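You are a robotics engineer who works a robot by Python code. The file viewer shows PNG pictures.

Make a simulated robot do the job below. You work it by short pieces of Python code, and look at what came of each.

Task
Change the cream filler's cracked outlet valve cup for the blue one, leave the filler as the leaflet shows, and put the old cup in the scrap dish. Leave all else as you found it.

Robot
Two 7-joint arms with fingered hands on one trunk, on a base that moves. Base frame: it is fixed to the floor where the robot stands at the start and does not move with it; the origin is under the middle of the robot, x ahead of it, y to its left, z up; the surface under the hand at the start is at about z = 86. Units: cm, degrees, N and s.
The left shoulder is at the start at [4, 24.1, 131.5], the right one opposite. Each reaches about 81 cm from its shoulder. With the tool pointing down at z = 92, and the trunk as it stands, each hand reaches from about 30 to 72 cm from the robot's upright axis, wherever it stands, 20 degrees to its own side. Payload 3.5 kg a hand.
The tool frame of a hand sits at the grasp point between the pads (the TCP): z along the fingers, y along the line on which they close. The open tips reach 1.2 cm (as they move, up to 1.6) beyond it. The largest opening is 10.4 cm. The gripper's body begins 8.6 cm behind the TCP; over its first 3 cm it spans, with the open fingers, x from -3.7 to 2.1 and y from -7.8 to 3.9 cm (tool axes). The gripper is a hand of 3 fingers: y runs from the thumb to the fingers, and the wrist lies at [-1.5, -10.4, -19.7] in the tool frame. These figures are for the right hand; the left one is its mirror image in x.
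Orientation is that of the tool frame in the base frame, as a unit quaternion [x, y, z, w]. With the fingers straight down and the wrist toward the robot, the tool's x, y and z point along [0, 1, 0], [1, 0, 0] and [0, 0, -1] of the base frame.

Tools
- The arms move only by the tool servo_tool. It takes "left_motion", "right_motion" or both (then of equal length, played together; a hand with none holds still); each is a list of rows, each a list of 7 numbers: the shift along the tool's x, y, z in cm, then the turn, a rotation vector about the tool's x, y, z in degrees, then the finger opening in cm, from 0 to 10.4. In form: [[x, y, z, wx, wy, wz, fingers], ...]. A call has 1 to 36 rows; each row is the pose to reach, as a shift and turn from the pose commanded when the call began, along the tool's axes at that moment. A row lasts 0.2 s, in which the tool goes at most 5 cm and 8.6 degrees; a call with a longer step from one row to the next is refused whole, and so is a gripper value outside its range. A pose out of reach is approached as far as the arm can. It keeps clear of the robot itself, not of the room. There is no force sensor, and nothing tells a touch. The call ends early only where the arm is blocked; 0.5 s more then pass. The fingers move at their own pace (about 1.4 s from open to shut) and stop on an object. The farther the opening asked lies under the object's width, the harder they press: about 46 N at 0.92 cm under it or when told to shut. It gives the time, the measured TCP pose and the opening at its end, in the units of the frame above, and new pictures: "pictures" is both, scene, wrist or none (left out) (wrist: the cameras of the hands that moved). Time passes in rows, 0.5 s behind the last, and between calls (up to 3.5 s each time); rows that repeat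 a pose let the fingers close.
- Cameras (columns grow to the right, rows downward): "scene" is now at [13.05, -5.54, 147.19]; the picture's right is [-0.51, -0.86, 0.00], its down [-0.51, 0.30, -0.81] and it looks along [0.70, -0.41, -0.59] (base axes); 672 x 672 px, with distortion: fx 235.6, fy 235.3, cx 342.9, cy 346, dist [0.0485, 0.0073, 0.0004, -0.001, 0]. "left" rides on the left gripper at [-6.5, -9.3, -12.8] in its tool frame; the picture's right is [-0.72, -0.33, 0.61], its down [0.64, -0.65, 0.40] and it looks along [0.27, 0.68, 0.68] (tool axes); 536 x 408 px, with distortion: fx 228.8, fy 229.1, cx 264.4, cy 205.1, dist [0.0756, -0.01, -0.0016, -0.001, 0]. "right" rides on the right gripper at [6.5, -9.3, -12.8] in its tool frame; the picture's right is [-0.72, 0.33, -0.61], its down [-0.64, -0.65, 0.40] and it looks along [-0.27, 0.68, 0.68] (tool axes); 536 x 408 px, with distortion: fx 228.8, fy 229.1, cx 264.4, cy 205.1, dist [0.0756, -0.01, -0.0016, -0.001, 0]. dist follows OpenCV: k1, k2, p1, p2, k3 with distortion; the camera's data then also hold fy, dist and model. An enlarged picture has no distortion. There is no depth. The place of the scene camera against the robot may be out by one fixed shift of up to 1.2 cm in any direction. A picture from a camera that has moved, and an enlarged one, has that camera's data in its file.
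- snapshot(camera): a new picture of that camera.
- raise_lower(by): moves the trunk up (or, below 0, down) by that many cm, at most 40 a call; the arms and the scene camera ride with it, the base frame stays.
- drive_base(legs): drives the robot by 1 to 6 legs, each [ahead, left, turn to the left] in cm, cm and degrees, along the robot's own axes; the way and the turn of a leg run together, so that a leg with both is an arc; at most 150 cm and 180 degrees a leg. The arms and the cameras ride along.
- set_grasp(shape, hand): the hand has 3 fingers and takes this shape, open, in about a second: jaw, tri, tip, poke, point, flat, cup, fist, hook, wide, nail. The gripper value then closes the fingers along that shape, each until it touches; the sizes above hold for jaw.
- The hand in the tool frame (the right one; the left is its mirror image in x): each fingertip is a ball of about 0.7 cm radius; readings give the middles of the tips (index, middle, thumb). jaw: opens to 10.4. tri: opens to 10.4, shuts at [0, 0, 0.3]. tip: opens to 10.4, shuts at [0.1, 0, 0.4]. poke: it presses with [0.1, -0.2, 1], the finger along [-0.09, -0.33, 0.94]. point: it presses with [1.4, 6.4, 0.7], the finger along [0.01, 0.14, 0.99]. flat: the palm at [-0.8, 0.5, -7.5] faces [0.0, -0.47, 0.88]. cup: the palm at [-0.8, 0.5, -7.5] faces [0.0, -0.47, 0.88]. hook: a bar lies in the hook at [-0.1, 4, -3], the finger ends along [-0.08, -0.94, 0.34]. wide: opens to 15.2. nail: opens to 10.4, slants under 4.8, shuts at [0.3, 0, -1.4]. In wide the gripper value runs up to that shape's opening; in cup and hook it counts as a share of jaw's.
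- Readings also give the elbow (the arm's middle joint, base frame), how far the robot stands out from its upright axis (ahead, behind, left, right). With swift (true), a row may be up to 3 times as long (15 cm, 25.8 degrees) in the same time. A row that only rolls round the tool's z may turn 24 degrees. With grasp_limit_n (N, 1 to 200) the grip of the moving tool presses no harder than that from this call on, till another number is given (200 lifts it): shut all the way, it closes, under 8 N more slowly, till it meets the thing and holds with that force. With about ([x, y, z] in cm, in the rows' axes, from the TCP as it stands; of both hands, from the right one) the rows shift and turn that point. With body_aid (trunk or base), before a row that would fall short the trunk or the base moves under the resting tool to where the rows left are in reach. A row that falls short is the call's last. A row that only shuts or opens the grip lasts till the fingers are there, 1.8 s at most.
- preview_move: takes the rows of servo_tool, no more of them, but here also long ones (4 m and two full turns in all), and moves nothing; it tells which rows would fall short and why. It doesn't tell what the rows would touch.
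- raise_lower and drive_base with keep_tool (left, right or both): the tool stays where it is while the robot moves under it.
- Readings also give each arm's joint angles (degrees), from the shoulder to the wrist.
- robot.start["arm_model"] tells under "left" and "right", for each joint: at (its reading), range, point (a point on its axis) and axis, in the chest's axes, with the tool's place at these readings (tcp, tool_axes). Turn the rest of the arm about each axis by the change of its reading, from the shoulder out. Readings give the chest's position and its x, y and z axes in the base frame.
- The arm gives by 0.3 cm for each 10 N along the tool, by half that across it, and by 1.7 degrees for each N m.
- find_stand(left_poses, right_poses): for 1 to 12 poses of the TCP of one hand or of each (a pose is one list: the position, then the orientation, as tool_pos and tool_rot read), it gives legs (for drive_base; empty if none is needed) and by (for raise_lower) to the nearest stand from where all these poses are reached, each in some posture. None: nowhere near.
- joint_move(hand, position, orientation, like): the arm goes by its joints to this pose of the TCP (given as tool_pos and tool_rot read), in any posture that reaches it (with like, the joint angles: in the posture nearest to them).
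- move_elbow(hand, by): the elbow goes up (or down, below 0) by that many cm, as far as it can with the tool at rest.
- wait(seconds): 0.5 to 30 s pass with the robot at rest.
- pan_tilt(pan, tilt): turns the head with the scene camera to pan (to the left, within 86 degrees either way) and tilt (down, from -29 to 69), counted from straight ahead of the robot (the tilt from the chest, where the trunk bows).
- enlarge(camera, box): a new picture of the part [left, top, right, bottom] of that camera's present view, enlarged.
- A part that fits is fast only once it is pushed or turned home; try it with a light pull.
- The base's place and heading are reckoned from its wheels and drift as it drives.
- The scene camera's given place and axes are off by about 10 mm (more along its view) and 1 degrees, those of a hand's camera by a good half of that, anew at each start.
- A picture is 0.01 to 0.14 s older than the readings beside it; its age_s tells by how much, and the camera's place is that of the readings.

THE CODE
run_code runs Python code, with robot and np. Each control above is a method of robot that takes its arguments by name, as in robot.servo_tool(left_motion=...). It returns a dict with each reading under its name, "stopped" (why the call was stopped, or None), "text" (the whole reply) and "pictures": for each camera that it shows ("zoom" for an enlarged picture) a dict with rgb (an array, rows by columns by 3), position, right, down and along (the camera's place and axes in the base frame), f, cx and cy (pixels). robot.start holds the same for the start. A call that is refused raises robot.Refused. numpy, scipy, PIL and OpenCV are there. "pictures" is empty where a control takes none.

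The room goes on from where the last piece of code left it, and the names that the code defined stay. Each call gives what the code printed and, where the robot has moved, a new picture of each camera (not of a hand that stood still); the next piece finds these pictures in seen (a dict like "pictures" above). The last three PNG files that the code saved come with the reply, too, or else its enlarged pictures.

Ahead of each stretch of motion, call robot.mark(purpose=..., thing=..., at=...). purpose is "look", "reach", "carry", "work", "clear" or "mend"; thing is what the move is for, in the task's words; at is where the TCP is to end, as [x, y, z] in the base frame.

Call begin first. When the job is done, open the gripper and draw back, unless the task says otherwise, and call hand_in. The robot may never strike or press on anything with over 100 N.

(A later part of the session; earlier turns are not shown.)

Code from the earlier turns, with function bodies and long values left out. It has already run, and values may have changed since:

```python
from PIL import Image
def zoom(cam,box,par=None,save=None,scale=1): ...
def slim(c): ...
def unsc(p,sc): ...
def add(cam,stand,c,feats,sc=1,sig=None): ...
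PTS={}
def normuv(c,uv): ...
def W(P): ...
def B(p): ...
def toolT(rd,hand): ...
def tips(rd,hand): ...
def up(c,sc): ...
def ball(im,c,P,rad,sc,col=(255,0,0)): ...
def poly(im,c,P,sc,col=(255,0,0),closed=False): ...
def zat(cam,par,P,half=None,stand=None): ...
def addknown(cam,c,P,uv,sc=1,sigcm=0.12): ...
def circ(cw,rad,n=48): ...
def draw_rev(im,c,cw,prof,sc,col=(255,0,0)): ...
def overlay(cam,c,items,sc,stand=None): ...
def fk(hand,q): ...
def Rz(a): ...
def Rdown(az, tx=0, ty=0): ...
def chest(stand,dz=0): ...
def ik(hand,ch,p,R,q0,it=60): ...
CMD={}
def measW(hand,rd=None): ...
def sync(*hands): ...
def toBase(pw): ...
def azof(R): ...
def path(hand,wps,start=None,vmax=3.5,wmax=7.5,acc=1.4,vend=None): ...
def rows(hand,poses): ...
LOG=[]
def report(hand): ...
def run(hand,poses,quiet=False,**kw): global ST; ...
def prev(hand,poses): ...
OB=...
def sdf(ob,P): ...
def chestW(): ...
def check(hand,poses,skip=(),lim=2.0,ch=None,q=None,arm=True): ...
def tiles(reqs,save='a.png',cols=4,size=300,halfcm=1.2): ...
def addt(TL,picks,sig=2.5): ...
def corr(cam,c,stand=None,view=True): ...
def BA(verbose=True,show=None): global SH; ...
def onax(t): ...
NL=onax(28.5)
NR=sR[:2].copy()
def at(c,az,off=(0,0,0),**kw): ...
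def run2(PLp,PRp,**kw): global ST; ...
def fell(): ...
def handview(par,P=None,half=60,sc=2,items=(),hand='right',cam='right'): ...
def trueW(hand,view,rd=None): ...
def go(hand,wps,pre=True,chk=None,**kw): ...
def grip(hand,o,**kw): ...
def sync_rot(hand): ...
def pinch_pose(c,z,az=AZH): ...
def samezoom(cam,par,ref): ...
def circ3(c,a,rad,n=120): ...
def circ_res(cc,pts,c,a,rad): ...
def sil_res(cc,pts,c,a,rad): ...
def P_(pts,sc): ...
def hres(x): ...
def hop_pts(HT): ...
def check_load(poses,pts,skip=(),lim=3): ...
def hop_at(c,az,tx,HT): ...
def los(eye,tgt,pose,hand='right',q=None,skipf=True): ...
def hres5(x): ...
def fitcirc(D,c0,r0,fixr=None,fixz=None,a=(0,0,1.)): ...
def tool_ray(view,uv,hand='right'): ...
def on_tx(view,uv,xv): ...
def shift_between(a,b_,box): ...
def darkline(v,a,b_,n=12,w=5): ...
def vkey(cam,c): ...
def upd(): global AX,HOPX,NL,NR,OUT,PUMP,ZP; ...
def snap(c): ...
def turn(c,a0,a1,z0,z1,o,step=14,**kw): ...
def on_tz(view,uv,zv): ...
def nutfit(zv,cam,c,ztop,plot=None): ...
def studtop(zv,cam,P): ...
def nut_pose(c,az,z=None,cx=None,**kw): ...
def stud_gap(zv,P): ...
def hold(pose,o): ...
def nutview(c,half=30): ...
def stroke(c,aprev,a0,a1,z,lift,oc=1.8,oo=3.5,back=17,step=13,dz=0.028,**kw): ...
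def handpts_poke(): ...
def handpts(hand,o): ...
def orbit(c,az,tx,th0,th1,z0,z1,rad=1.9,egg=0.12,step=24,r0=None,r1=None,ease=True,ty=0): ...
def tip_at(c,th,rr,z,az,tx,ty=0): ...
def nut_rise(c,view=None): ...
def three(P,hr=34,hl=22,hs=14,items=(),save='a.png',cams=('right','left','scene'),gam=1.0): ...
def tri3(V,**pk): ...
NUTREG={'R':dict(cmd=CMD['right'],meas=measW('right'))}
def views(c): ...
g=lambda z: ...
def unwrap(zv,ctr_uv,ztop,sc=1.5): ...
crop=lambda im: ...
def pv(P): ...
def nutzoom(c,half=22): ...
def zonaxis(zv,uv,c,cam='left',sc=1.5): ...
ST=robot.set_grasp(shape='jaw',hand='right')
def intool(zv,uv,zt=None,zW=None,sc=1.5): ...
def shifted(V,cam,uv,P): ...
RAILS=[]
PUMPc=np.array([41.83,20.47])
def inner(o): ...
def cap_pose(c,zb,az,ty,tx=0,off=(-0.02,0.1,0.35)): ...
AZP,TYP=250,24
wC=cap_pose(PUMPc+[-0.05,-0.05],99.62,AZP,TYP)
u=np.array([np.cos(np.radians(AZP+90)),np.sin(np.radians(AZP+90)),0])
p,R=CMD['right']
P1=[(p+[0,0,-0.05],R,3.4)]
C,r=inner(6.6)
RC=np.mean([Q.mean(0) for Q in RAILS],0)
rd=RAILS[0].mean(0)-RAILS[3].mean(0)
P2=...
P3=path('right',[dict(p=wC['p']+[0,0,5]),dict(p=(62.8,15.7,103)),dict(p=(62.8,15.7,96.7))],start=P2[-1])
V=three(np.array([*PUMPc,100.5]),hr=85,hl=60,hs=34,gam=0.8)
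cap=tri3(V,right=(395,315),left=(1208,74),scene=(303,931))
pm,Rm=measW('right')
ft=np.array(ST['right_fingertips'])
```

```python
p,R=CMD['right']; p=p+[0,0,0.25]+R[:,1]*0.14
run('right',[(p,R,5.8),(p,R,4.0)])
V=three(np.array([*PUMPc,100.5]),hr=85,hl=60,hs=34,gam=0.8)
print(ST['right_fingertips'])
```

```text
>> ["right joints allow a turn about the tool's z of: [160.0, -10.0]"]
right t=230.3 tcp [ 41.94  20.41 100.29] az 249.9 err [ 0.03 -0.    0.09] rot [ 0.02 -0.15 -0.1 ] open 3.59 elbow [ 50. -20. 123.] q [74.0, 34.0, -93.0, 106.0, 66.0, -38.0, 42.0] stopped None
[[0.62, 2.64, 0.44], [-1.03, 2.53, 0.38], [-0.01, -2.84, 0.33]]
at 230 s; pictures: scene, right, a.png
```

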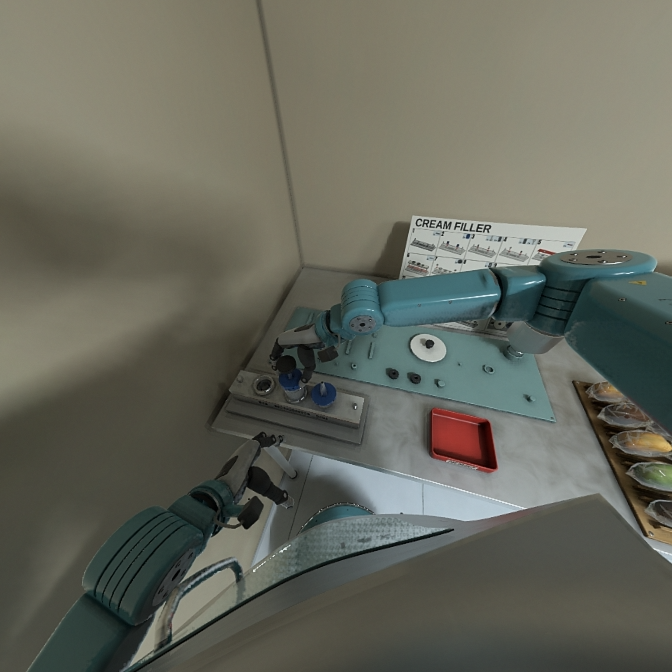

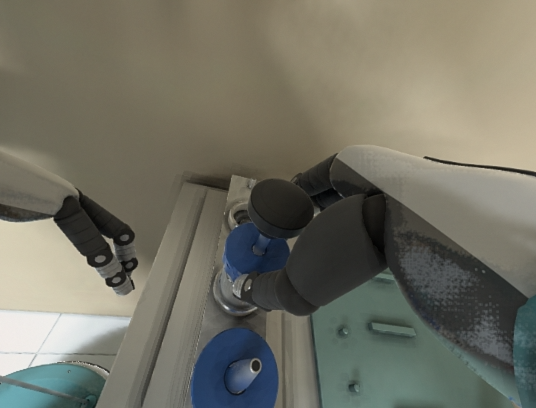

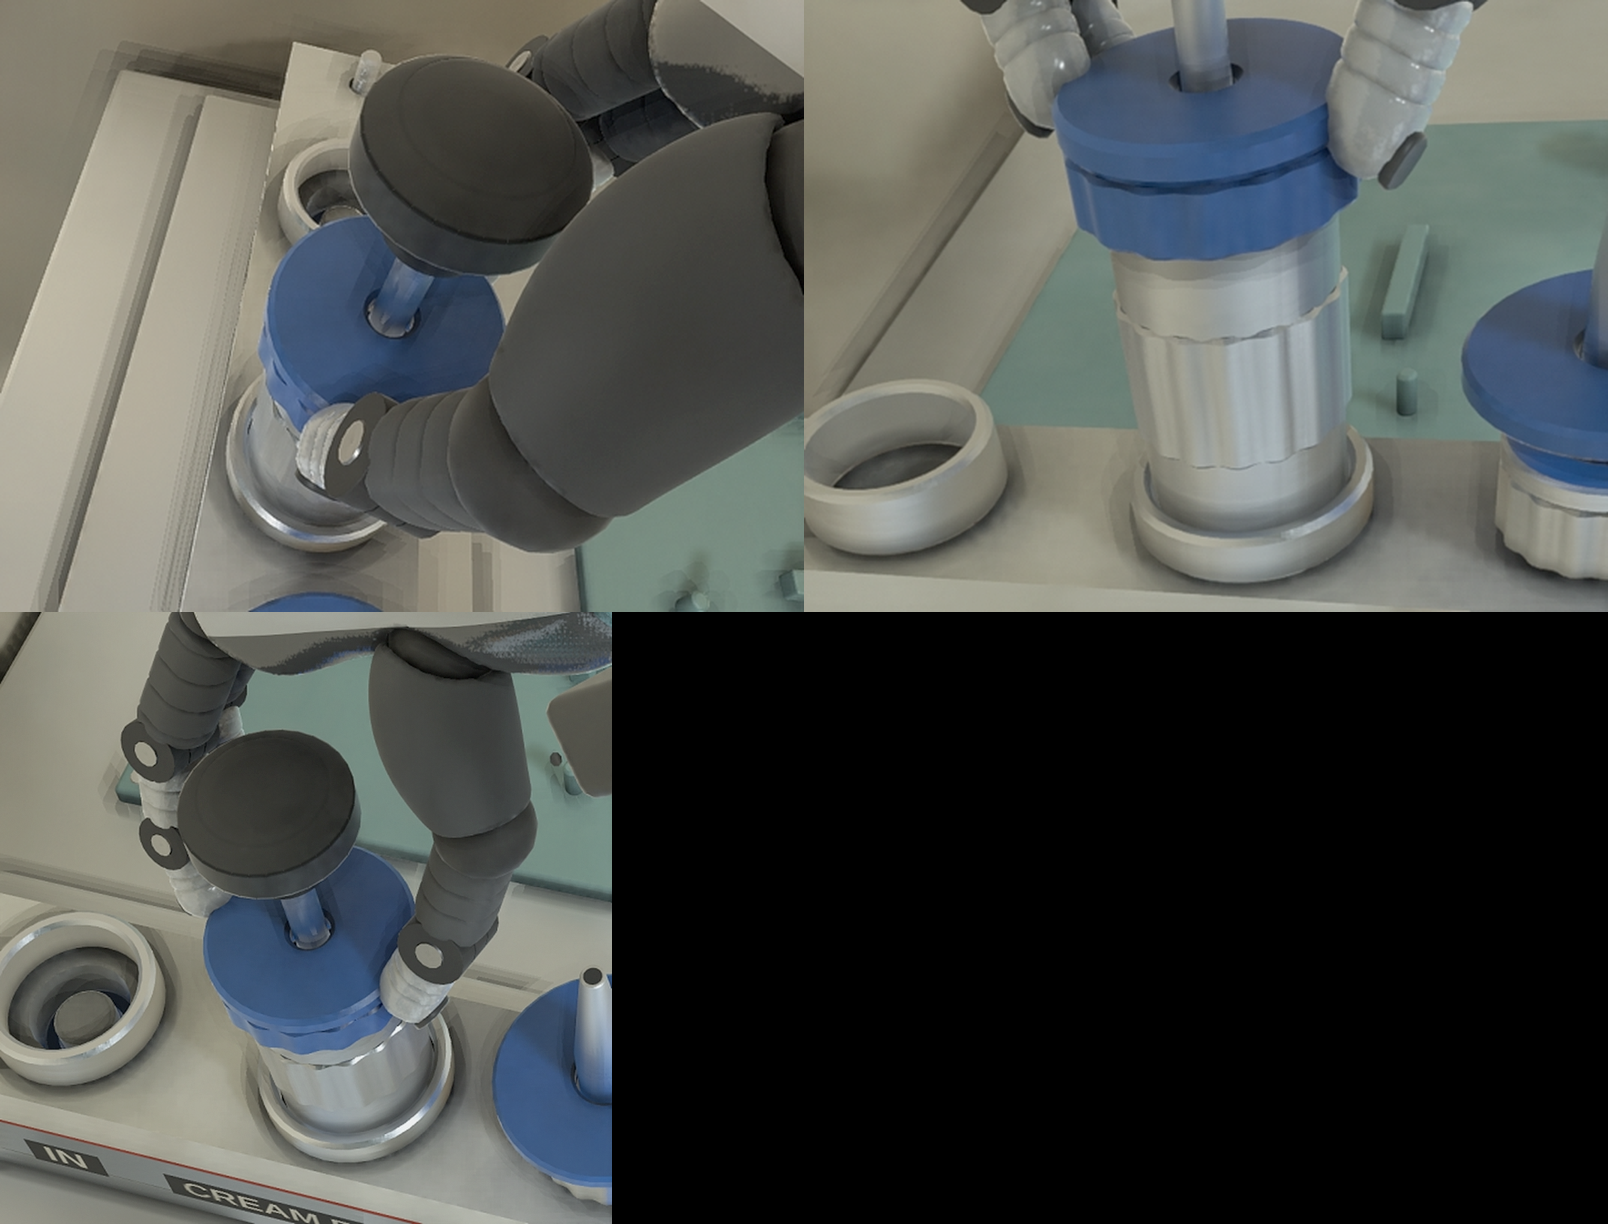

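```python
cap=tri3(V,right=(392,314),left=(1206,76),scene=(310,931))
th=tri3(V,left=(1370,137),scene=(410,996),right=(331,452))
pm,Rm=measW('right'); ft=np.array(ST['right_fingertips']); print(ft@Rm.T+pm, pm)
print('radial',[round(float(np.linalg.norm((q-cap)[:2])),2) for q in ft@Rm.T+pm],np.linalg.norm((th-cap)[:2]))
for t_ in LOG[-14:]:
    print([l for l in t_.split('\n') if l.startswith(('time_s','right_opening','right_fingertips'))])
ST=robot.snapshot(camera='left'); print([k for k in ST]); ST_=ST
```

```text
tri [ 41.66  20.43 100.4 ] [0.0, 0.02, 0.02]
tri [40.74 17.74 99.86] [0.01, 0.04, 0.03]
[[ 42.15  23.15 100.14]
 [ 43.55  22.52  99.53]
 [ 40.85  17.79  99.98]] [ 41.94  20.41 100.29]
radial [2.76, 2.82, 2.76] 2.8362547822425
['time_s: 184.1', 'right_opening: 1.73', 'right_fingertips: [[0.56, 1.58, 0.4], [-1.12, 1.54, 0.43], [-0.02, -1.61, 0.35]]']
['time_s: 187.6', 'right_opening: 3.1', 'right_fingertips: [[0.67, 2.42, 0.41], [-1.09, 2.34, 0.42], [-0.01, -2.42, 0.33]]']
['time_s: 190.3', 'right_opening: 0.0', 'right_fingertips: [[0.23, -0.06, 0.3], [-0.95, -0.48, -4.69], [0.64, -0.36, -4.12]]']
['time_s: 196.7', 'right_opening: 0.0', 'right_fingertips: [[0.31, -0.55, -0.01], [-0.95, -0.48, -4.69], [0.64, -0.36, -4.12]]']
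['time_s: 204.4', 'right_opening: 0.0', 'right_fingertips: [[0.22, -0.15, 0.1], [-0.95, -0.48, -4.69], [0.64, -0.36, -4.12]]']
['time_s: 209.7', 'right_opening: 0.0', 'right_fingertips: [[0.27, -0.37, 0.1], [-0.95, -0.48, -4.69], [0.64, -0.36, -4.12]]']
['time_s: 214.2', 'right_opening: 0.0', 'right_fingertips: [[0.15, -0.09, 0.31], [-0.95, -0.48, -4.69], [0.64, -0.36, -4.12]]']
['time_s: 217.3', 'right_opening: 3.34', 'right_fingertips: [[0.64, 2.39, 0.36], [-1.05, 2.41, 0.32], [0.04, -2.56, 0.29]]']
['time_s: 218.6', 'right_opening: 2.06', 'right_fingertips: [[0.57, 1.74, 0.35], [-1.1, 1.5, 0.27], [-0.1, -1.84, 0.18]]']
['time_s: 219.9', 'right_opening: 1.97', 'right_fingertips: [[0.76, 1.88, 0.38], [-1.1, 1.57, 0.35], [-0.03, -1.9, 0.28]]']
['time_s: 223.4', 'right_opening: 1.96', 'right_fingertips: [[0.64, 1.83, 0.44], [-1.12, 1.34, 0.39], [0.0, -1.93, 0.35]]']
['time_s: 224.9', 'right_opening: 1.94', 'right_fingertips: [[0.53, 1.72, 0.48], [-1.12, 1.34, 0.39], [0.0, -1.93, 0.35]]']
['time_s: 228.9', 'right_opening: 6.68', 'right_fingertips: [[0.61, 4.1, 0.43], [-1.13, 4.11, 0.38], [0.03, -4.04, 0.3]]']
['time_s: 230.3', 'right_opening: 3.59', 'right_fingertips: [[0.62, 2.64, 0.44], [-1.03, 2.53, 0.38], [-0.01, -2.84, 0.33]]']
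['stopped', 'text', 'taken', 'pictures']
at 230 s; pictures: none, as the robot has not moved
```

```python
import ast
def parse(t):
    d={'text':t,'stopped':None}
    for l in t.split('\n'):
        if ': ' in l:
            k,v=l.split(': ',1)
            try: d[k]=ast.literal_eval(v)
            except Exception: d[k]=v
    return d
ST=parse(LOG[-1]); print(measW('right')[0])
p,R=CMD['right']
run('right',[(p,R,3.3)],grasp_limit_n=40)
print(ST['right_fingertips'])
V=three(np.array([*PUMPc,100.5]),hr=85,hl=60,hs=34,gam=0.8)
```

```text
[ 41.94  20.41 100.29]
>> ["right joints allow a turn about the tool's z of: [160.0, -10.0]"]
right t=231.0 tcp [ 41.93  20.46 100.28] az 249.9 err [0.02 0.05 0.08] rot [ 0.02 -0.15 -0.1 ] open 3.76 elbow [ 50. -20. 123.] q [74.0, 34.0, -93.0, 106.0, 66.0, -38.0, 42.0] stopped None
[[0.5, 2.69, 0.43], [-1.14, 2.43, 0.26], [-0.02, -3.03, 0.29]]
at 231 s; pictures: scene, a.png
```

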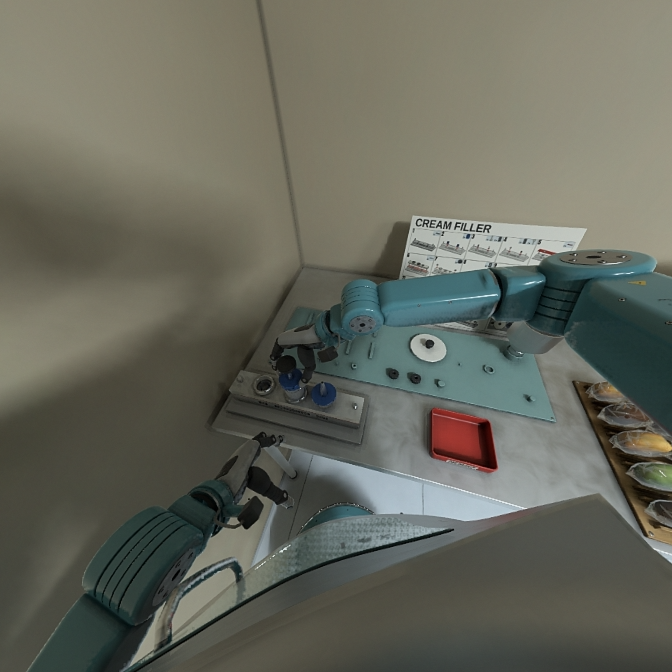

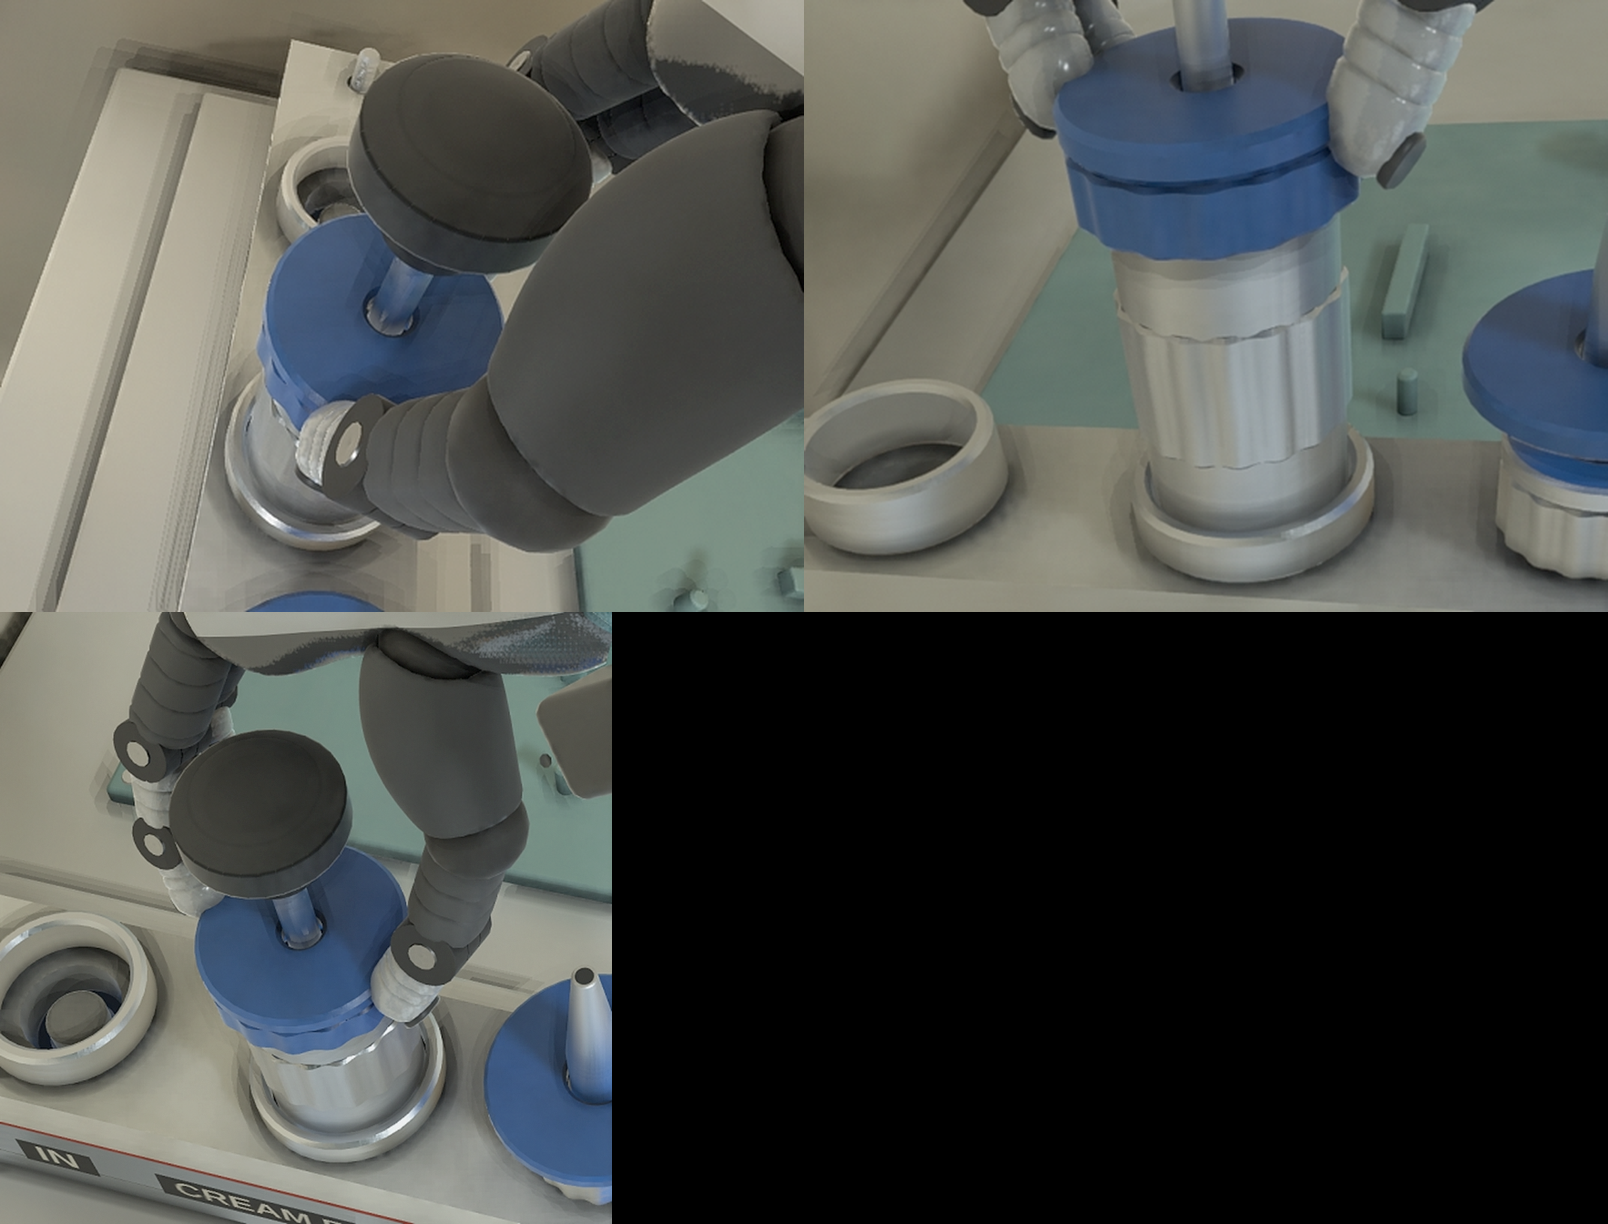

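```python
def ends(dz=0,save='a.png',hl=26,hs=13,cL=None,cR_=None,gam=0.8):
    L_=snap('left'); S_=snap('scene'); out={}; ims=[]
    for cam,par,h in (('left',L_,hl),('scene',S_,hs)):
        row=[]
        for k,(n,c) in enumerate((('L',NL if cL is None else cL),('R',NR if cR_ is None else cR_))):
            zz=zat(cam,par,B((c[0]-(0.8 if cam=='left' else 0.5),c[1],ZP+dz-0.3)),half=h*(1.25 if (cam=='left' and n=='R') else 1)); sc=1.5 if cam=='left' else 804/672
            im=up(zz,sc)[:, :804]; im=np.clip((im/255.)**gam*255,0,255).astype(np.uint8); oy=0
            if cam=='scene': im=im[96:708]; oy=612-96
            row.append(im); out[cam+n]=(corr(cam,zz),(lambda pts,sc=sc,o=np.array([804*k,oy]):P_(np.array(pts,float)-o,sc)),zz)
        ims.append(np.hstack(row))
    Image.fromarray(np.vstack(ims)).save(save); return out
E0=ends(0,'a.png')
PLATE=dict(cmd0=CMD['right'],meas0=measW('right'),V0=V,E0=E0)
p,R=CMD['right']
robot.mark(purpose='carry',thing='top plate',at=toBase((62.8,15.7,97.1)))
run('right',[(p+[0,0,dz],R,3.3) for dz in (0.15,0.4,0.7,1.0)])
print(ST['right_fingertips'])
E1=ends(0.5,'b.png'); V=three(np.array([*PUMPc,100.5]),hr=85,hl=60,hs=34,gam=0.8,save='c.png')
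```

```text
>> ["right joints allow a turn about the tool's z of: [160.0, -10.0]"]
right t=232.3 tcp [ 41.88  20.23 101.03] az 249.9 err [-0.03 -0.19 -0.17] rot [ 0.02 -0.15 -0.1 ] open 3.19 elbow [ 50. -20. 123.] q [75.0, 35.0, -92.0, 107.0, 67.0, -40.0, 43.0] stopped None
[[0.45, 1.01, -0.04], [-1.05, 2.68, 0.45], [0.08, -2.07, 0.21]]
at 232 s; pictures: scene, right, a.png, b.png, c.png
```

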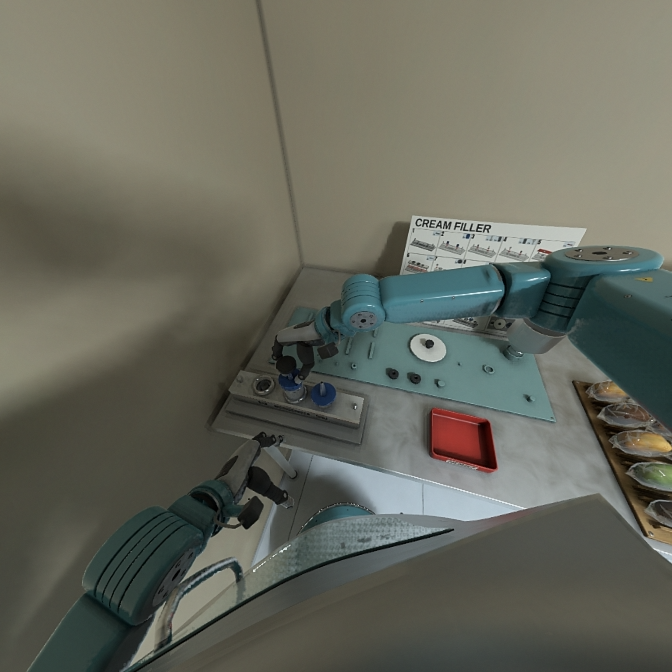

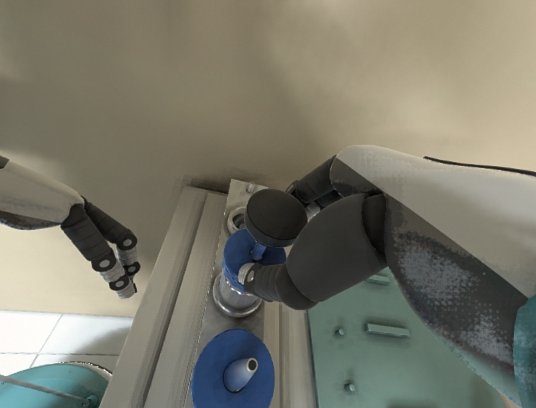

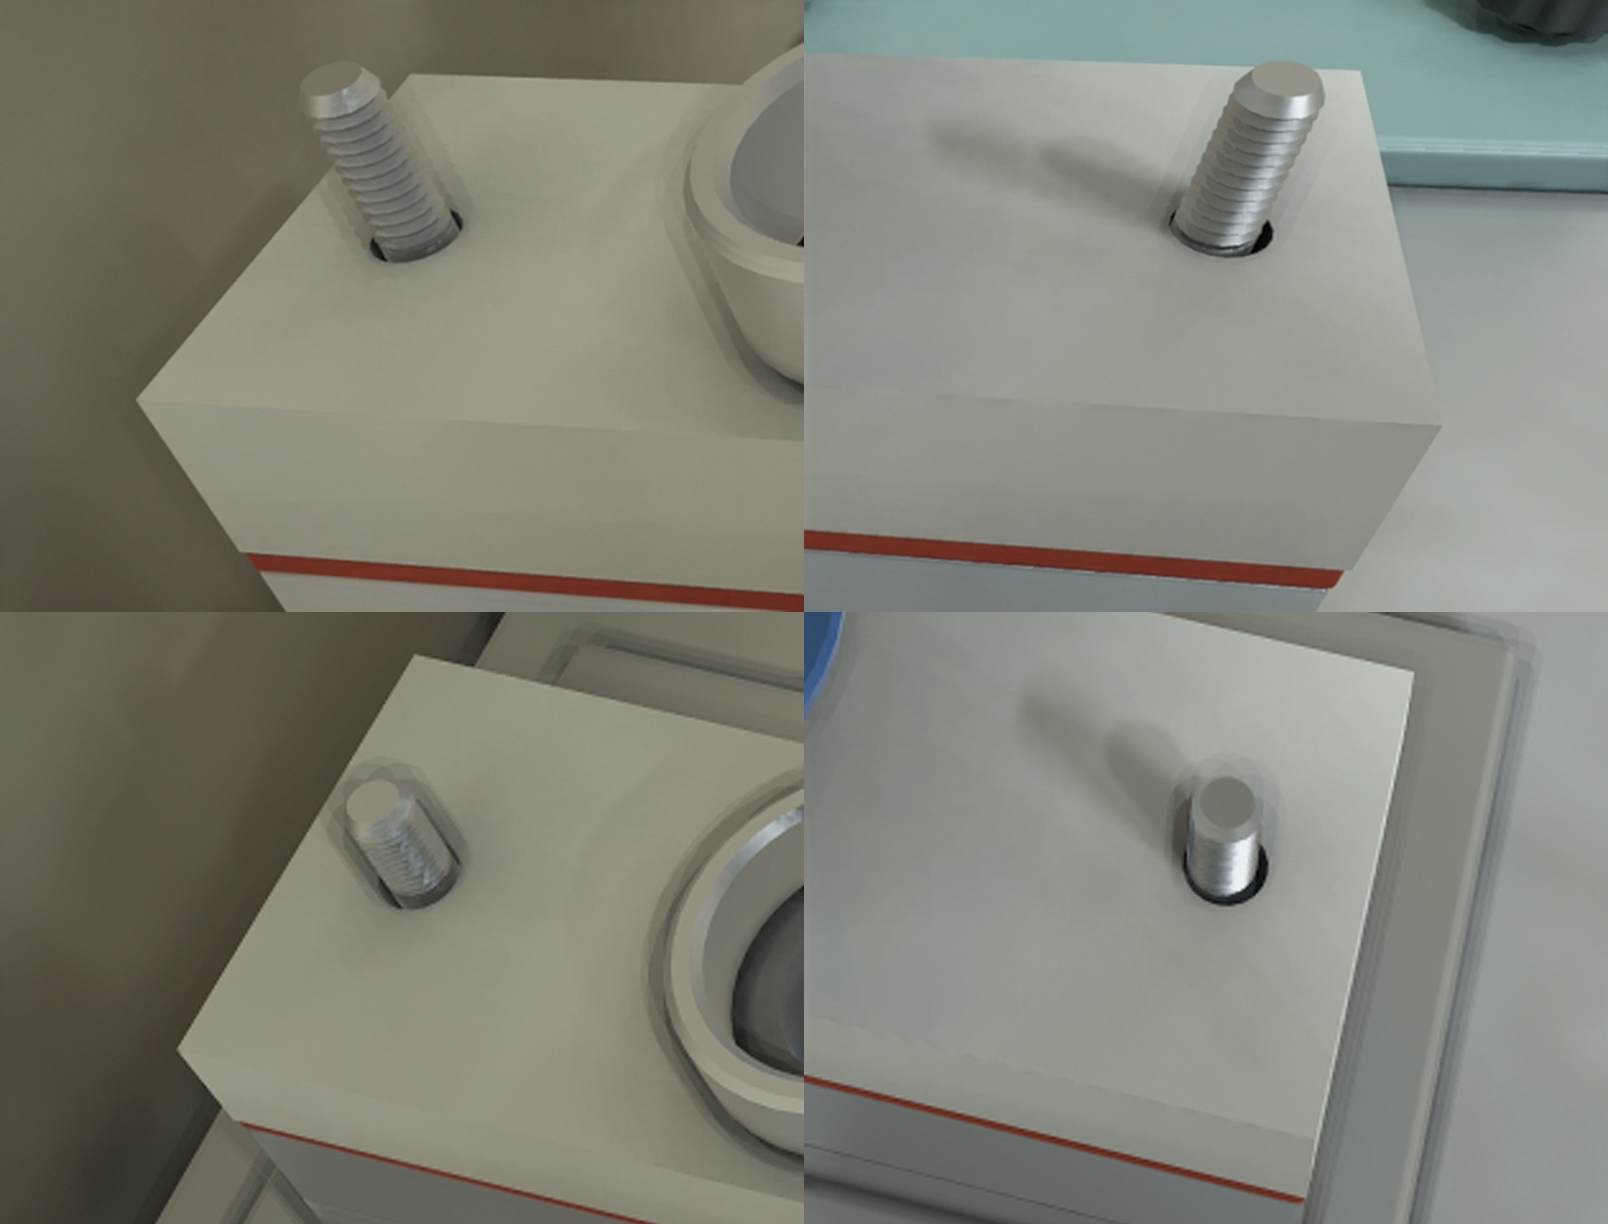

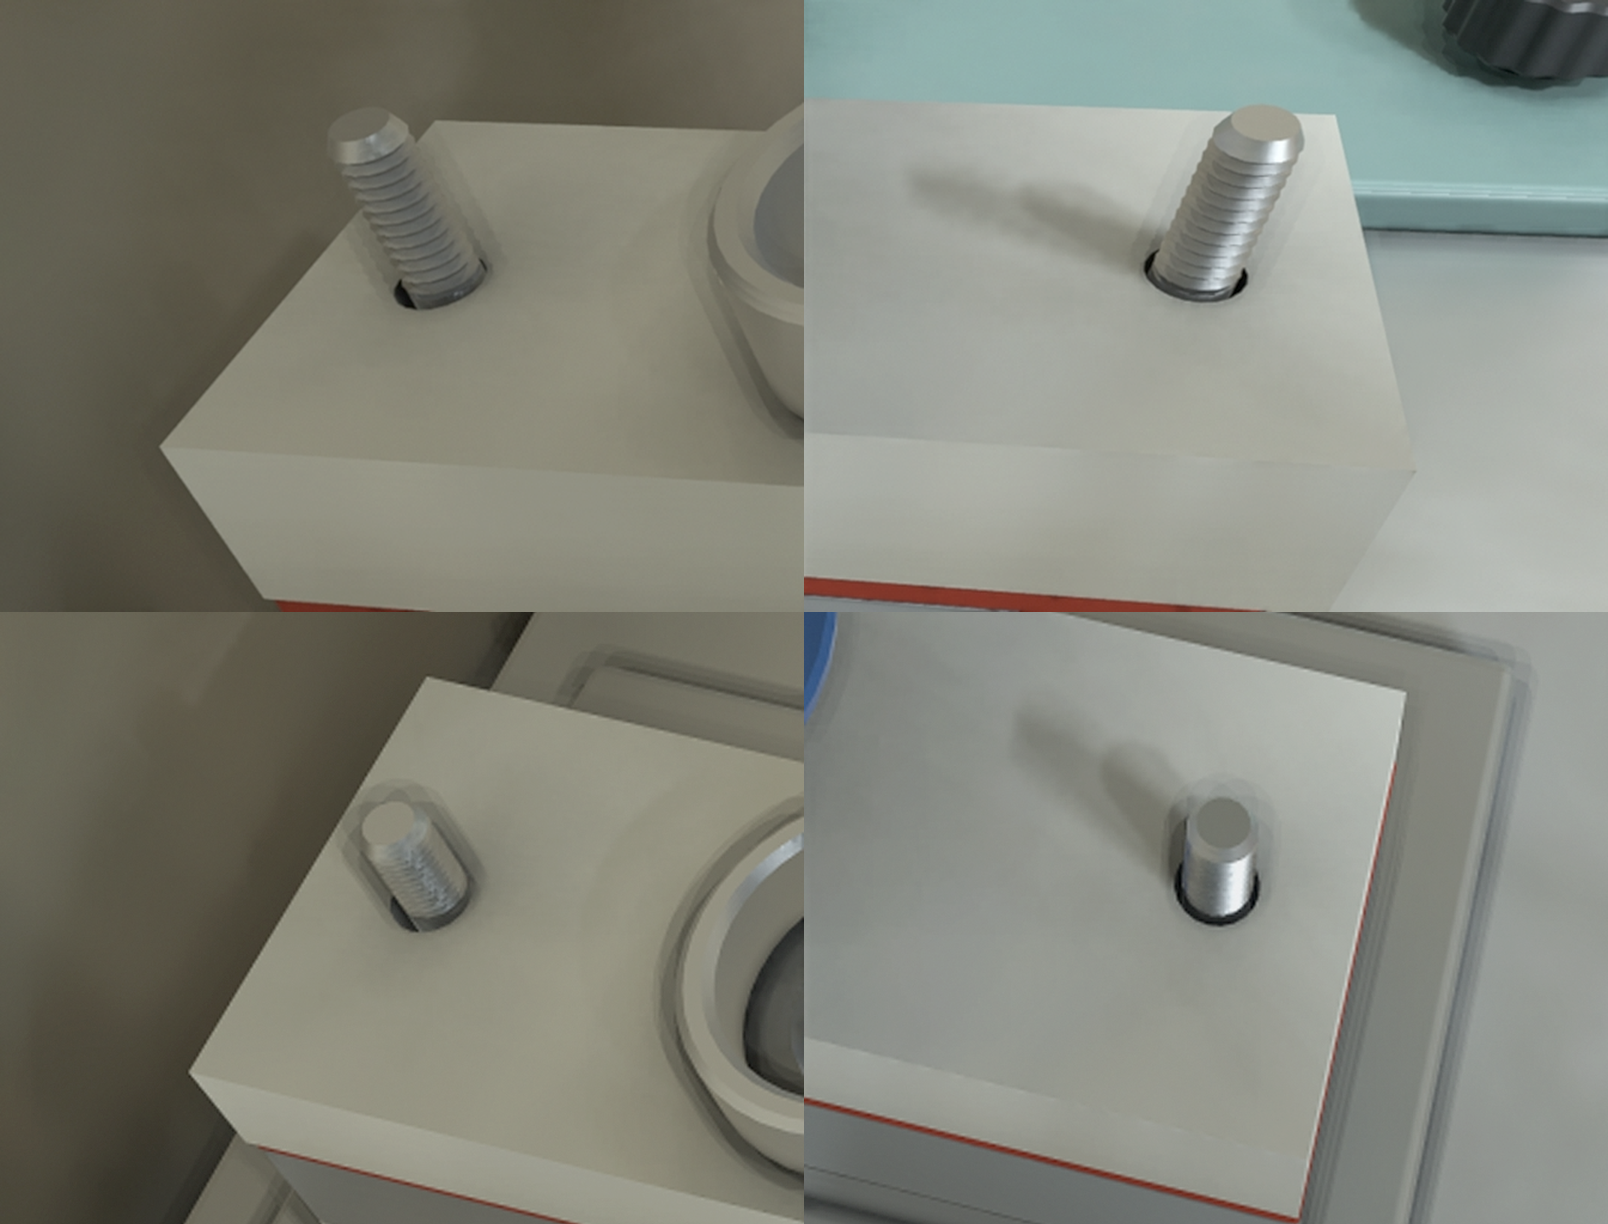

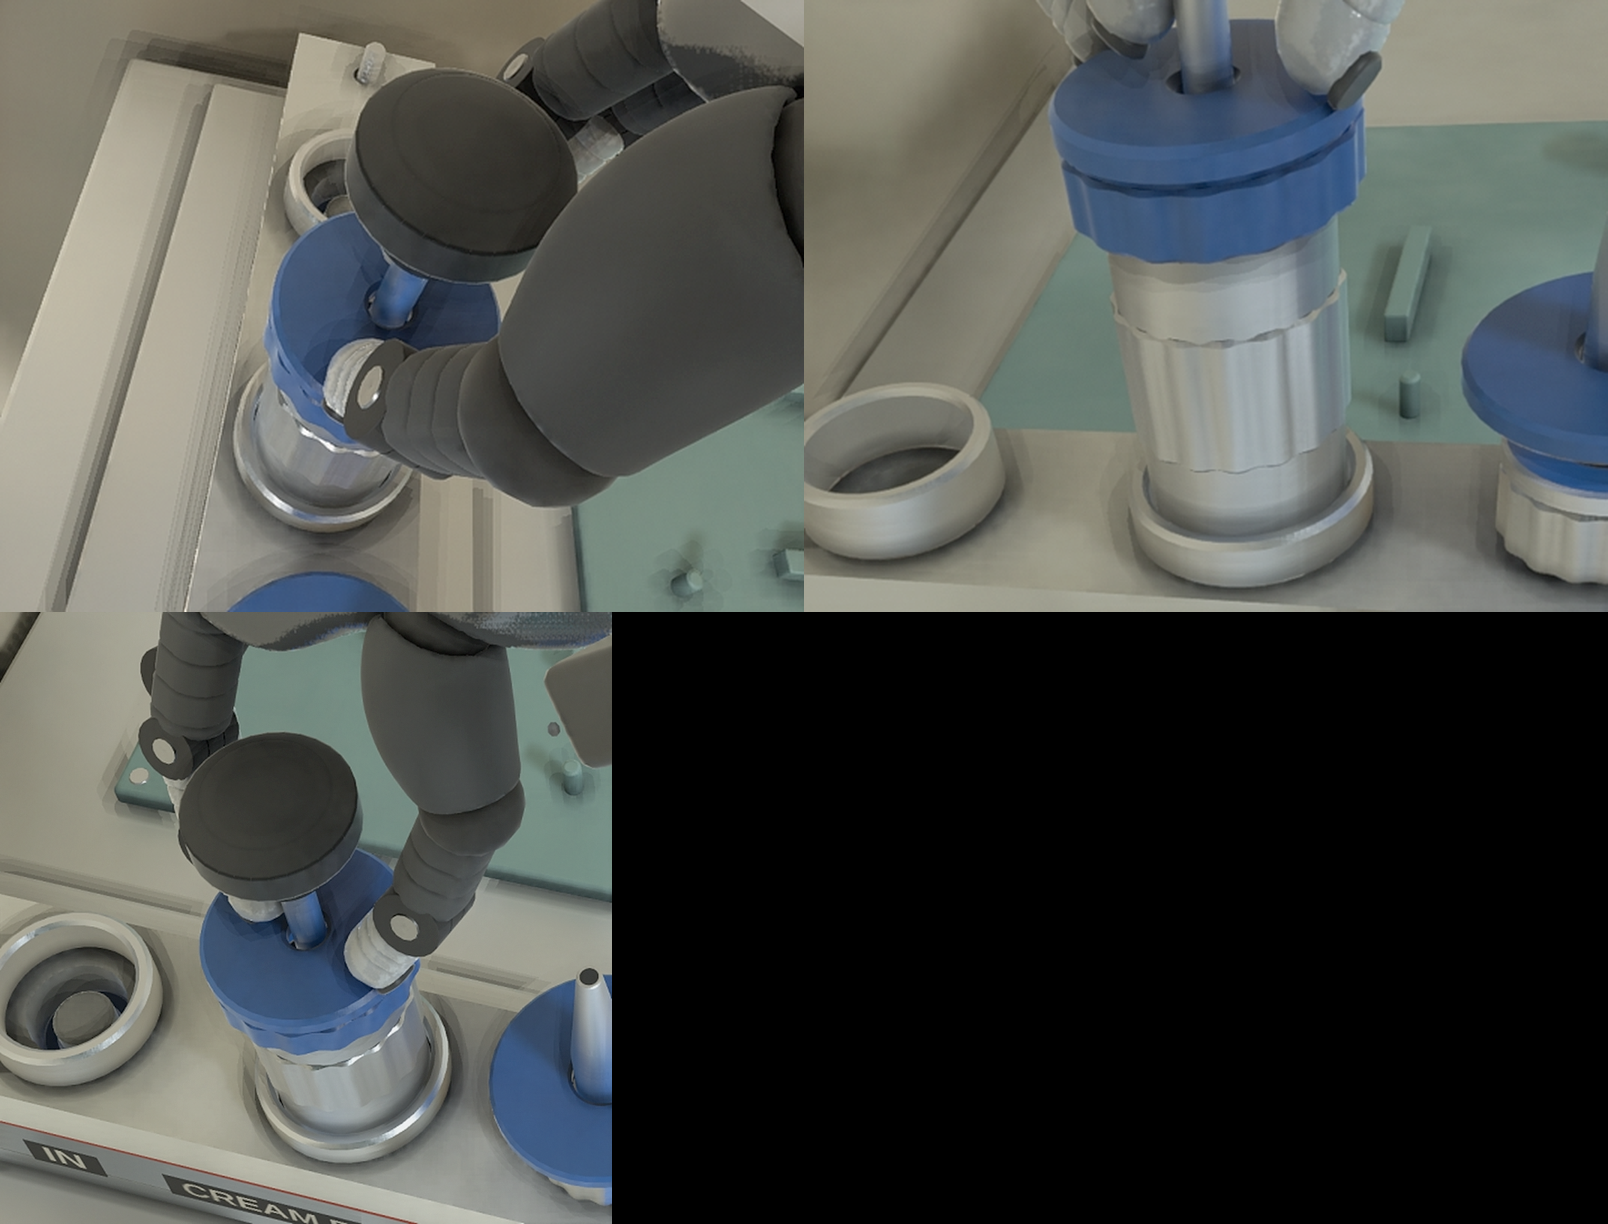

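```python
PUMPc=cap[:2].copy()+[0.03,0.03]
OB['knob']=('c',*PUMPc,1.9,104.7,106.2); OB['pump']=('c',*PUMPc,2.5,98.8,100.35); OB['barrel']=('c',*PUMPc,2.05,92,98.8); OB['rod']=('c',*PUMPc,0.8,100,105)
OB['nozzle']=('c',41.5,13.48,0.5,96,101.15); OB['disc']=('c',41.5,13.48,2.85,95.6,96.3)
def inner_chk(P,names=('knob','rod','pump','nozzle')):
    print({n:[round(float((sdf(OB[n],inner(o)[0]@R_.T+p_)-inner(o)[1]).min()),2) for p_,R_,o in P] for n in names})
for az,ty in ((255,36),(255,40),(262,40),(250,40),(255,45)):
    w=cap_pose(PUMPc,97.45,az,ty,off=(-0.06,0.05,0.33)); print(az,ty,w['p'])
    for o in (5.4,3.8): check('right',[(w['p'],w['R'],o)],lim=1.5); 
    inner_chk([(w['p'],w['R'],3.8)])
```

```text
255 36 [41.82 20.37 97.75]
1 rows; clearances {'pump': (0.47, 'thumb', 0), 'nozzle': (0.86, 'thumb', 0), 'disc': (0.76, 'thumb', 0), 'barrel': (0.66, 'fing', 0)} ik err 0.0 end q [68.0, 33.0, -90.0, 93.0, 99.0, -34.0, 8.0]
1 rows; clearances {'pump': (-0.07, 'thumb', 0), 'nozzle': (0.96, 'thumb', 0), 'disc': (1.26, 'thumb', 0), 'barrel': (-0.13, 'thumb', 0)} ik err 0.0 end q [68.0, 33.0, -90.0, 93.0, 99.0, -34.0, 8.0]
{'knob': [1.14], 'rod': [2.24], 'pump': [1.2], 'nozzle': [1.53]}
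255 40 [41.84 20.36 97.74]
1 rows; clearances {'pump': (0.5, 'thumb', 0), 'nozzle': (0.96, 'thumb', 0), 'disc': (0.76, 'thumb', 0), 'barrel': (0.66, 'fing', 0)} ik err 0.01 end q [65.0, 33.0, -88.0, 90.0, 106.0, -36.0, 2.0]
1 rows; clearances {'pump': (-0.04, 'thumb', 0), 'nozzle': (1.06, 'thumb', 0), 'disc': (1.26, 'thumb', 0), 'barrel': (-0.13, 'thumb', 0)} ik err 0.01 end q [65.0, 33.0, -88.0, 90.0, 106.0, -36.0, 2.0]
{'knob': [1.64], 'rod': [2.74], 'pump': [1.26], 'nozzle': [1.6]}
262 40 [41.85 20.38 97.74]
1 rows; clearances {'pump': (0.5, 'thumb', 0), 'nozzle': (1.45, 'thumb', 0), 'disc': (0.68, 'thumb', 0), 'barrel': (0.66, 'fing', 0)} ik err 0.0 end q [65.0, 30.0, -85.0, 84.0, 113.0, -43.0, -9.0]
1 rows; clearances {'pump': (-0.04, 'thumb', 0), 'disc': (1.19, 'thumb', 0), 'barrel': (-0.13, 'thumb', 0)} ik err 0.0 end q [65.0, 30.0, -85.0, 84.0, 113.0, -43.0, -9.0]
{'knob': [1.64], 'rod': [2.74], 'pump': [1.26], 'nozzle': [2.24]}
250 40 [41.83 20.35 97.74]
1 rows; clearances {'pump': (0.5, 'thumb', 0), 'nozzle': (0.5, 'thumb', 0), 'disc': (0.85, 'thumb', 0), 'barrel': (0.66, 'fing', 0)} ik err 0.0 end q [66.0, 35.0, -90.0, 94.0, 99.0, -30.0, 13.0]
1 rows; clearances {'pump': (-0.04, 'thumb', 0), 'nozzle': (0.61, 'thumb', 0), 'disc': (1.34, 'thumb', 0), 'barrel': (-0.13, 'thumb', 0)} ik err 0.0 end q [66.0, 35.0, -90.0, 94.0, 99.0, -30.0, 13.0]
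{'knob': [1.64], 'rod': [2.74], 'pump': [1.26], 'nozzle': [1.16]}
255 45 [41.86 20.36 97.73]
1 rows; clearances {'pump': (0.53, 'thumb', 0), 'nozzle': (1.11, 'thumb', 0), 'disc': (0.75, 'thumb', 0), 'barrel': (0.65, 'fing', 0)} ik err 0.0 end q [62.0, 32.0, -84.0, 86.0, 113.0, -39.0, -4.0]
1 rows; clearances {'pump': (0.01, 'thumb', 0), 'nozzle': (1.24, 'thumb', 0), 'disc': (1.26, 'thumb', 0), 'barrel': (-0.14, 'fing', 0)} ik err 0.0 end q [62.0, 32.0, -84.0, 86.0, 113.0, -39.0, -4.0]
{'knob': [2.25], 'rod': [2.96], 'pump': [1.34], 'nozzle': [1.74]}
at 232 s; pictures: none, as the robot has not moved
```

```python
AZP,TYP=254,36
print(W(PTS['leafBL']))
OB['leaflet']=('b',77.5,92,-42,1.5,86,100); OB['leaflet2']=('b',81,92,-42,1.5,100,118)
wC=cap_pose(PUMPc+[0.05,0.08],97.55,AZP,TYP,off=(-0.06,0.05,0.33))
p,R=CMD['right']
P1=[(p,R,6.4)]
P2=path('right',[dict(p=wC['p']+[0,0,1.9],R=Rdown(253,ty=33),o=6.4,b=0.8),dict(wC,o=5.6,v=0.9)],start=P1[-1],vmax=1.2,wmax=4.5)
check('right',P1+P2,lim=1.5); inner_chk(P1+P2)
P3=path('right',[dict(p=wC['p']+[0,0,5]),dict(p=(62.8,15.7,100)),dict(p=(62.8,15.7,94.6))],start=P2[-1])
pv(P1+P2+P3); check('right',P3,skip=('pump','knob','barrel','nozzle','rod','disc'),lim=5)
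```

```text
[77.96  0.44 86.69]
6 rows; clearances {'knob': (1.07, 'fing', 1), 'pump': (0.44, 'thumb', 5), 'nozzle': (0.88, 'thumb', 5), 'barrel': (0.68, 'thumb', 5), 'disc': (0.85, 'thumb', 5)} ik err 0.01 end q [68.0, 34.0, -90.0, 94.0, 97.0, -34.0, 11.0]
{'knob': [1.13, 1.07, 1.15, 1.03, 1.07, 1.2], 'rod': [2.61, 2.57, 2.48, 2.5, 2.32, 2.31], 'pump': [3.84, 3.54, 2.96, 2.41, 1.83, 1.45], 'nozzle': [4.3, 3.96, 3.27, 2.53, 1.88, 1.48]}
right hand would fall short: row 17, 18 (row 17: the arm is stretched; short by 2.0 cm and 0.0 degrees; the last pose is in reach with the trunk moved by -15.0 cm; with body_aid the robot looks for a place from which the rows are in reach)
right fingertips at the last pose, as now bent (base frame): [[79.1, -22.3, 94.9], [81.0, -21.7, 93.6], [77.2, -24.8, 94.5]]
12 rows; clearances {'neck': (3.95, 'fing', 0), 'body': (4.31, 'fing', 0), 'union': (2.52, 'thumb', 0), 'leaflet2': (3.5, 'wrist', 11)} ik err 0.93 end q [69.0, 12.0, -73.0, 14.0, 125.0, -70.0, -50.0]
at 232 s; pictures: scene
```

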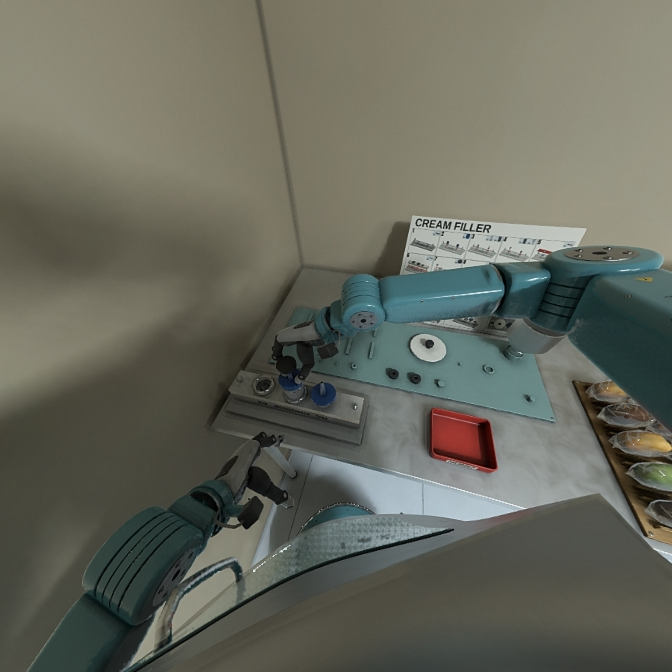

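```python
for az,ty in ((245,34),(215,36),(205,36),(200,36),(190,36),(180,36),(195,40)):
    w=cap_pose(PUMPc,97.45,az,ty,off=(-0.06,0.05,0.33)); print('---',az,ty)
    q=check('right',[(w['p'],w['R'],5.6)],lim=2,skip=('pump','barrel')); inner_chk([(w['p'],w['R'],5.6)],names=('knob','nozzle'))
    nt=(np.array([41.5,13.48,101.15])-w['p'])@w['R']; print('nozzle tip in tool',nt)
    check('right',[(np.array([x,15.7,94.6]),w['R'],3.8) for x in np.linspace(45,62.8,8)],skip=('pump','knob','barrel','nozzle','rod','disc','union','body'),lim=4,q=q)
```

```text
--- 245 34
1 rows; clearances {'knob': (1.49, 'fing', 0), 'nozzle': (0.11, 'thumb', 0), 'disc': (0.93, 'thumb', 0)} ik err 0.0 end q [68.0, 36.0, -92.0, 102.0, 74.0, -30.0, 39.0]
{'knob': [0.89], 'nozzle': [0.74]}
nozzle tip in tool [-0.29 -6.35 -4.29]
8 rows; clearances {} ik err 0.01 end q [66.0, 23.0, -75.0, 39.0, 122.0, -55.0, -34.0]
--- 215 36
1 rows; clearances {'knob': (1.7, 'fing', 0), 'nozzle': (0.2, 'thumb', 0)} ik err 0.01 end q [50.0, 37.0, -79.0, 117.0, 21.0, -50.0, 94.0]
{'knob': [1.14], 'nozzle': [0.34]}
nozzle tip in tool [-2.42 -4.1  -5.96]
8 rows; clearances {} ik err 0.01 end q [75.0, 39.0, -103.0, 75.0, 97.0, -14.0, 32.0]
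--- 205 36
1 rows; clearances {'knob': (1.7, 'fing', 0), 'nozzle': (0.78, 'thumb', 0)} ik err 0.01 end q [46.0, 34.0, -77.0, 120.0, 11.0, -61.0, 104.0]
{'knob': [1.14], 'nozzle': [0.92]}
nozzle tip in tool [-2.94 -3.07 -6.33]
8 rows; clearances {} ik err 0.02 end q [65.0, 41.0, -89.0, 83.0, 50.0, -22.0, 76.0]
--- 200 36
1 rows; clearances {'knob': (1.7, 'fing', 0), 'nozzle': (1.15, 'thumb', 0)} ik err 0.0 end q [44.0, 32.0, -77.0, 121.0, 7.0, -67.0, 108.0]
{'knob': [1.14], 'nozzle': [1.2]}
nozzle tip in tool [-3.14 -2.51 -6.48]
8 rows; clearances {} ik err 0.01 end q [61.0, 41.0, -83.0, 86.0, 39.0, -28.0, 86.0]
--- 190 36
1 rows; clearances {'knob': (1.7, 'fing', 0), 'nozzle': (1.86, 'thumb', 0)} ik err 0.0 end q [42.0, 28.0, -77.0, 121.0, -0.0, -78.0, 115.0]
{'knob': [1.14], 'nozzle': [1.85]}
nozzle tip in tool [-3.42 -1.35 -6.68]
8 rows; clearances {} ik err 0.02 end q [54.0, 40.0, -76.0, 91.0, 24.0, -39.0, 101.0]
--- 180 36
1 rows; clearances {'knob': (1.7, 'fing', 0), 'nozzle': (1.67, 'palm', 0)} ik err 0.0 end q [40.0, 22.0, -77.0, 120.0, -6.0, -88.0, 122.0]
{'knob': [1.14], 'nozzle': [1.44]}
nozzle tip in tool [-3.53 -0.14 -6.76]
8 rows; clearances {} ik err 0.0 end q [51.0, 37.0, -72.0, 94.0, 14.0, -51.0, 112.0]
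--- 195 40
1 rows; clearances {'nozzle': (1.04, 'thumb', 0)} ik err 0.01 end q [39.0, 31.0, -74.0, 122.0, 0.0, -67.0, 112.0]
{'knob': [1.64], 'nozzle': [1.05]}
nozzle tip in tool [-2.81 -1.94 -6.8 ]
8 rows; clearances {} ik err 0.02 end q [56.0, 42.0, -78.0, 88.0, 30.0, -29.0, 96.0]
at 232 s; pictures: none, as the robot has not moved
```

```python
AZP,TYP=247,33
wC=cap_pose(PUMPc+[0.05,0.08],97.55,AZP,TYP,off=(-0.06,0.05,0.33))
p,R=CMD['right']
P1=[(p,R,6.3)]
P2=path('right',[dict(p=wC['p']+[0,0,1.9],R=Rdown(248,ty=31),o=6.3,b=0.8),dict(wC,o=5.5,v=0.9)],start=P1[-1],vmax=1.2,wmax=4.5)
check('right',P1+P2,lim=1.5); inner_chk(P1+P2)
for xx in (62.4,63.2):
    P3=path('right',[dict(p=wC['p']+[0,0,5]),dict(p=(xx,15.7,100)),dict(p=(xx,15.7,94.4))],start=P2[-1])
    pv(P1+P2+P3); check('right',P3,skip=('pump','knob','barrel','nozzle','rod','disc'),lim=5)
```

```text
6 rows; clearances {'knob': (1.04, 'fing', 1), 'pump': (0.38, 'thumb', 5), 'nozzle': (0.38, 'thumb', 5), 'barrel': (0.63, 'thumb', 5), 'disc': (1.01, 'thumb', 5)} ik err 0.02 end q [69.0, 35.0, -92.0, 101.0, 76.0, -31.0, 35.0]
{'knob': [1.12, 1.04, 1.07, 0.78, 0.74, 0.81], 'rod': [2.61, 2.54, 2.39, 2.32, 2.03, 1.94], 'pump': [3.84, 3.52, 2.86, 2.31, 1.77, 1.41], 'nozzle': [4.3, 3.91, 3.04, 2.2, 1.5, 1.02]}
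every row is in reach
right fingertips at the last pose, as now bent (base frame): [[78.9, -22.2, 94.7], [80.9, -21.8, 93.5], [76.7, -24.4, 94.3]]
12 rows; clearances {'neck': (4.22, 'fing', 0), 'body': (4.35, 'fing', 0), 'union': (2.67, 'thumb', 0)} ik err 0.02 end q [66.0, 23.0, -74.0, 39.0, 121.0, -57.0, -35.0]
every row is in reach
right fingertips at the last pose, as now bent (base frame): [[79.6, -22.5, 94.7], [81.6, -22.2, 93.5], [77.4, -24.7, 94.3]]
12 rows; clearances {'neck': (4.24, 'fing', 0), 'body': (4.37, 'fing', 0), 'union': (2.7, 'thumb', 0)} ik err 0.01 end q [67.0, 20.0, -73.0, 33.0, 121.0, -59.0, -38.0]
at 232 s; pictures: scene
```

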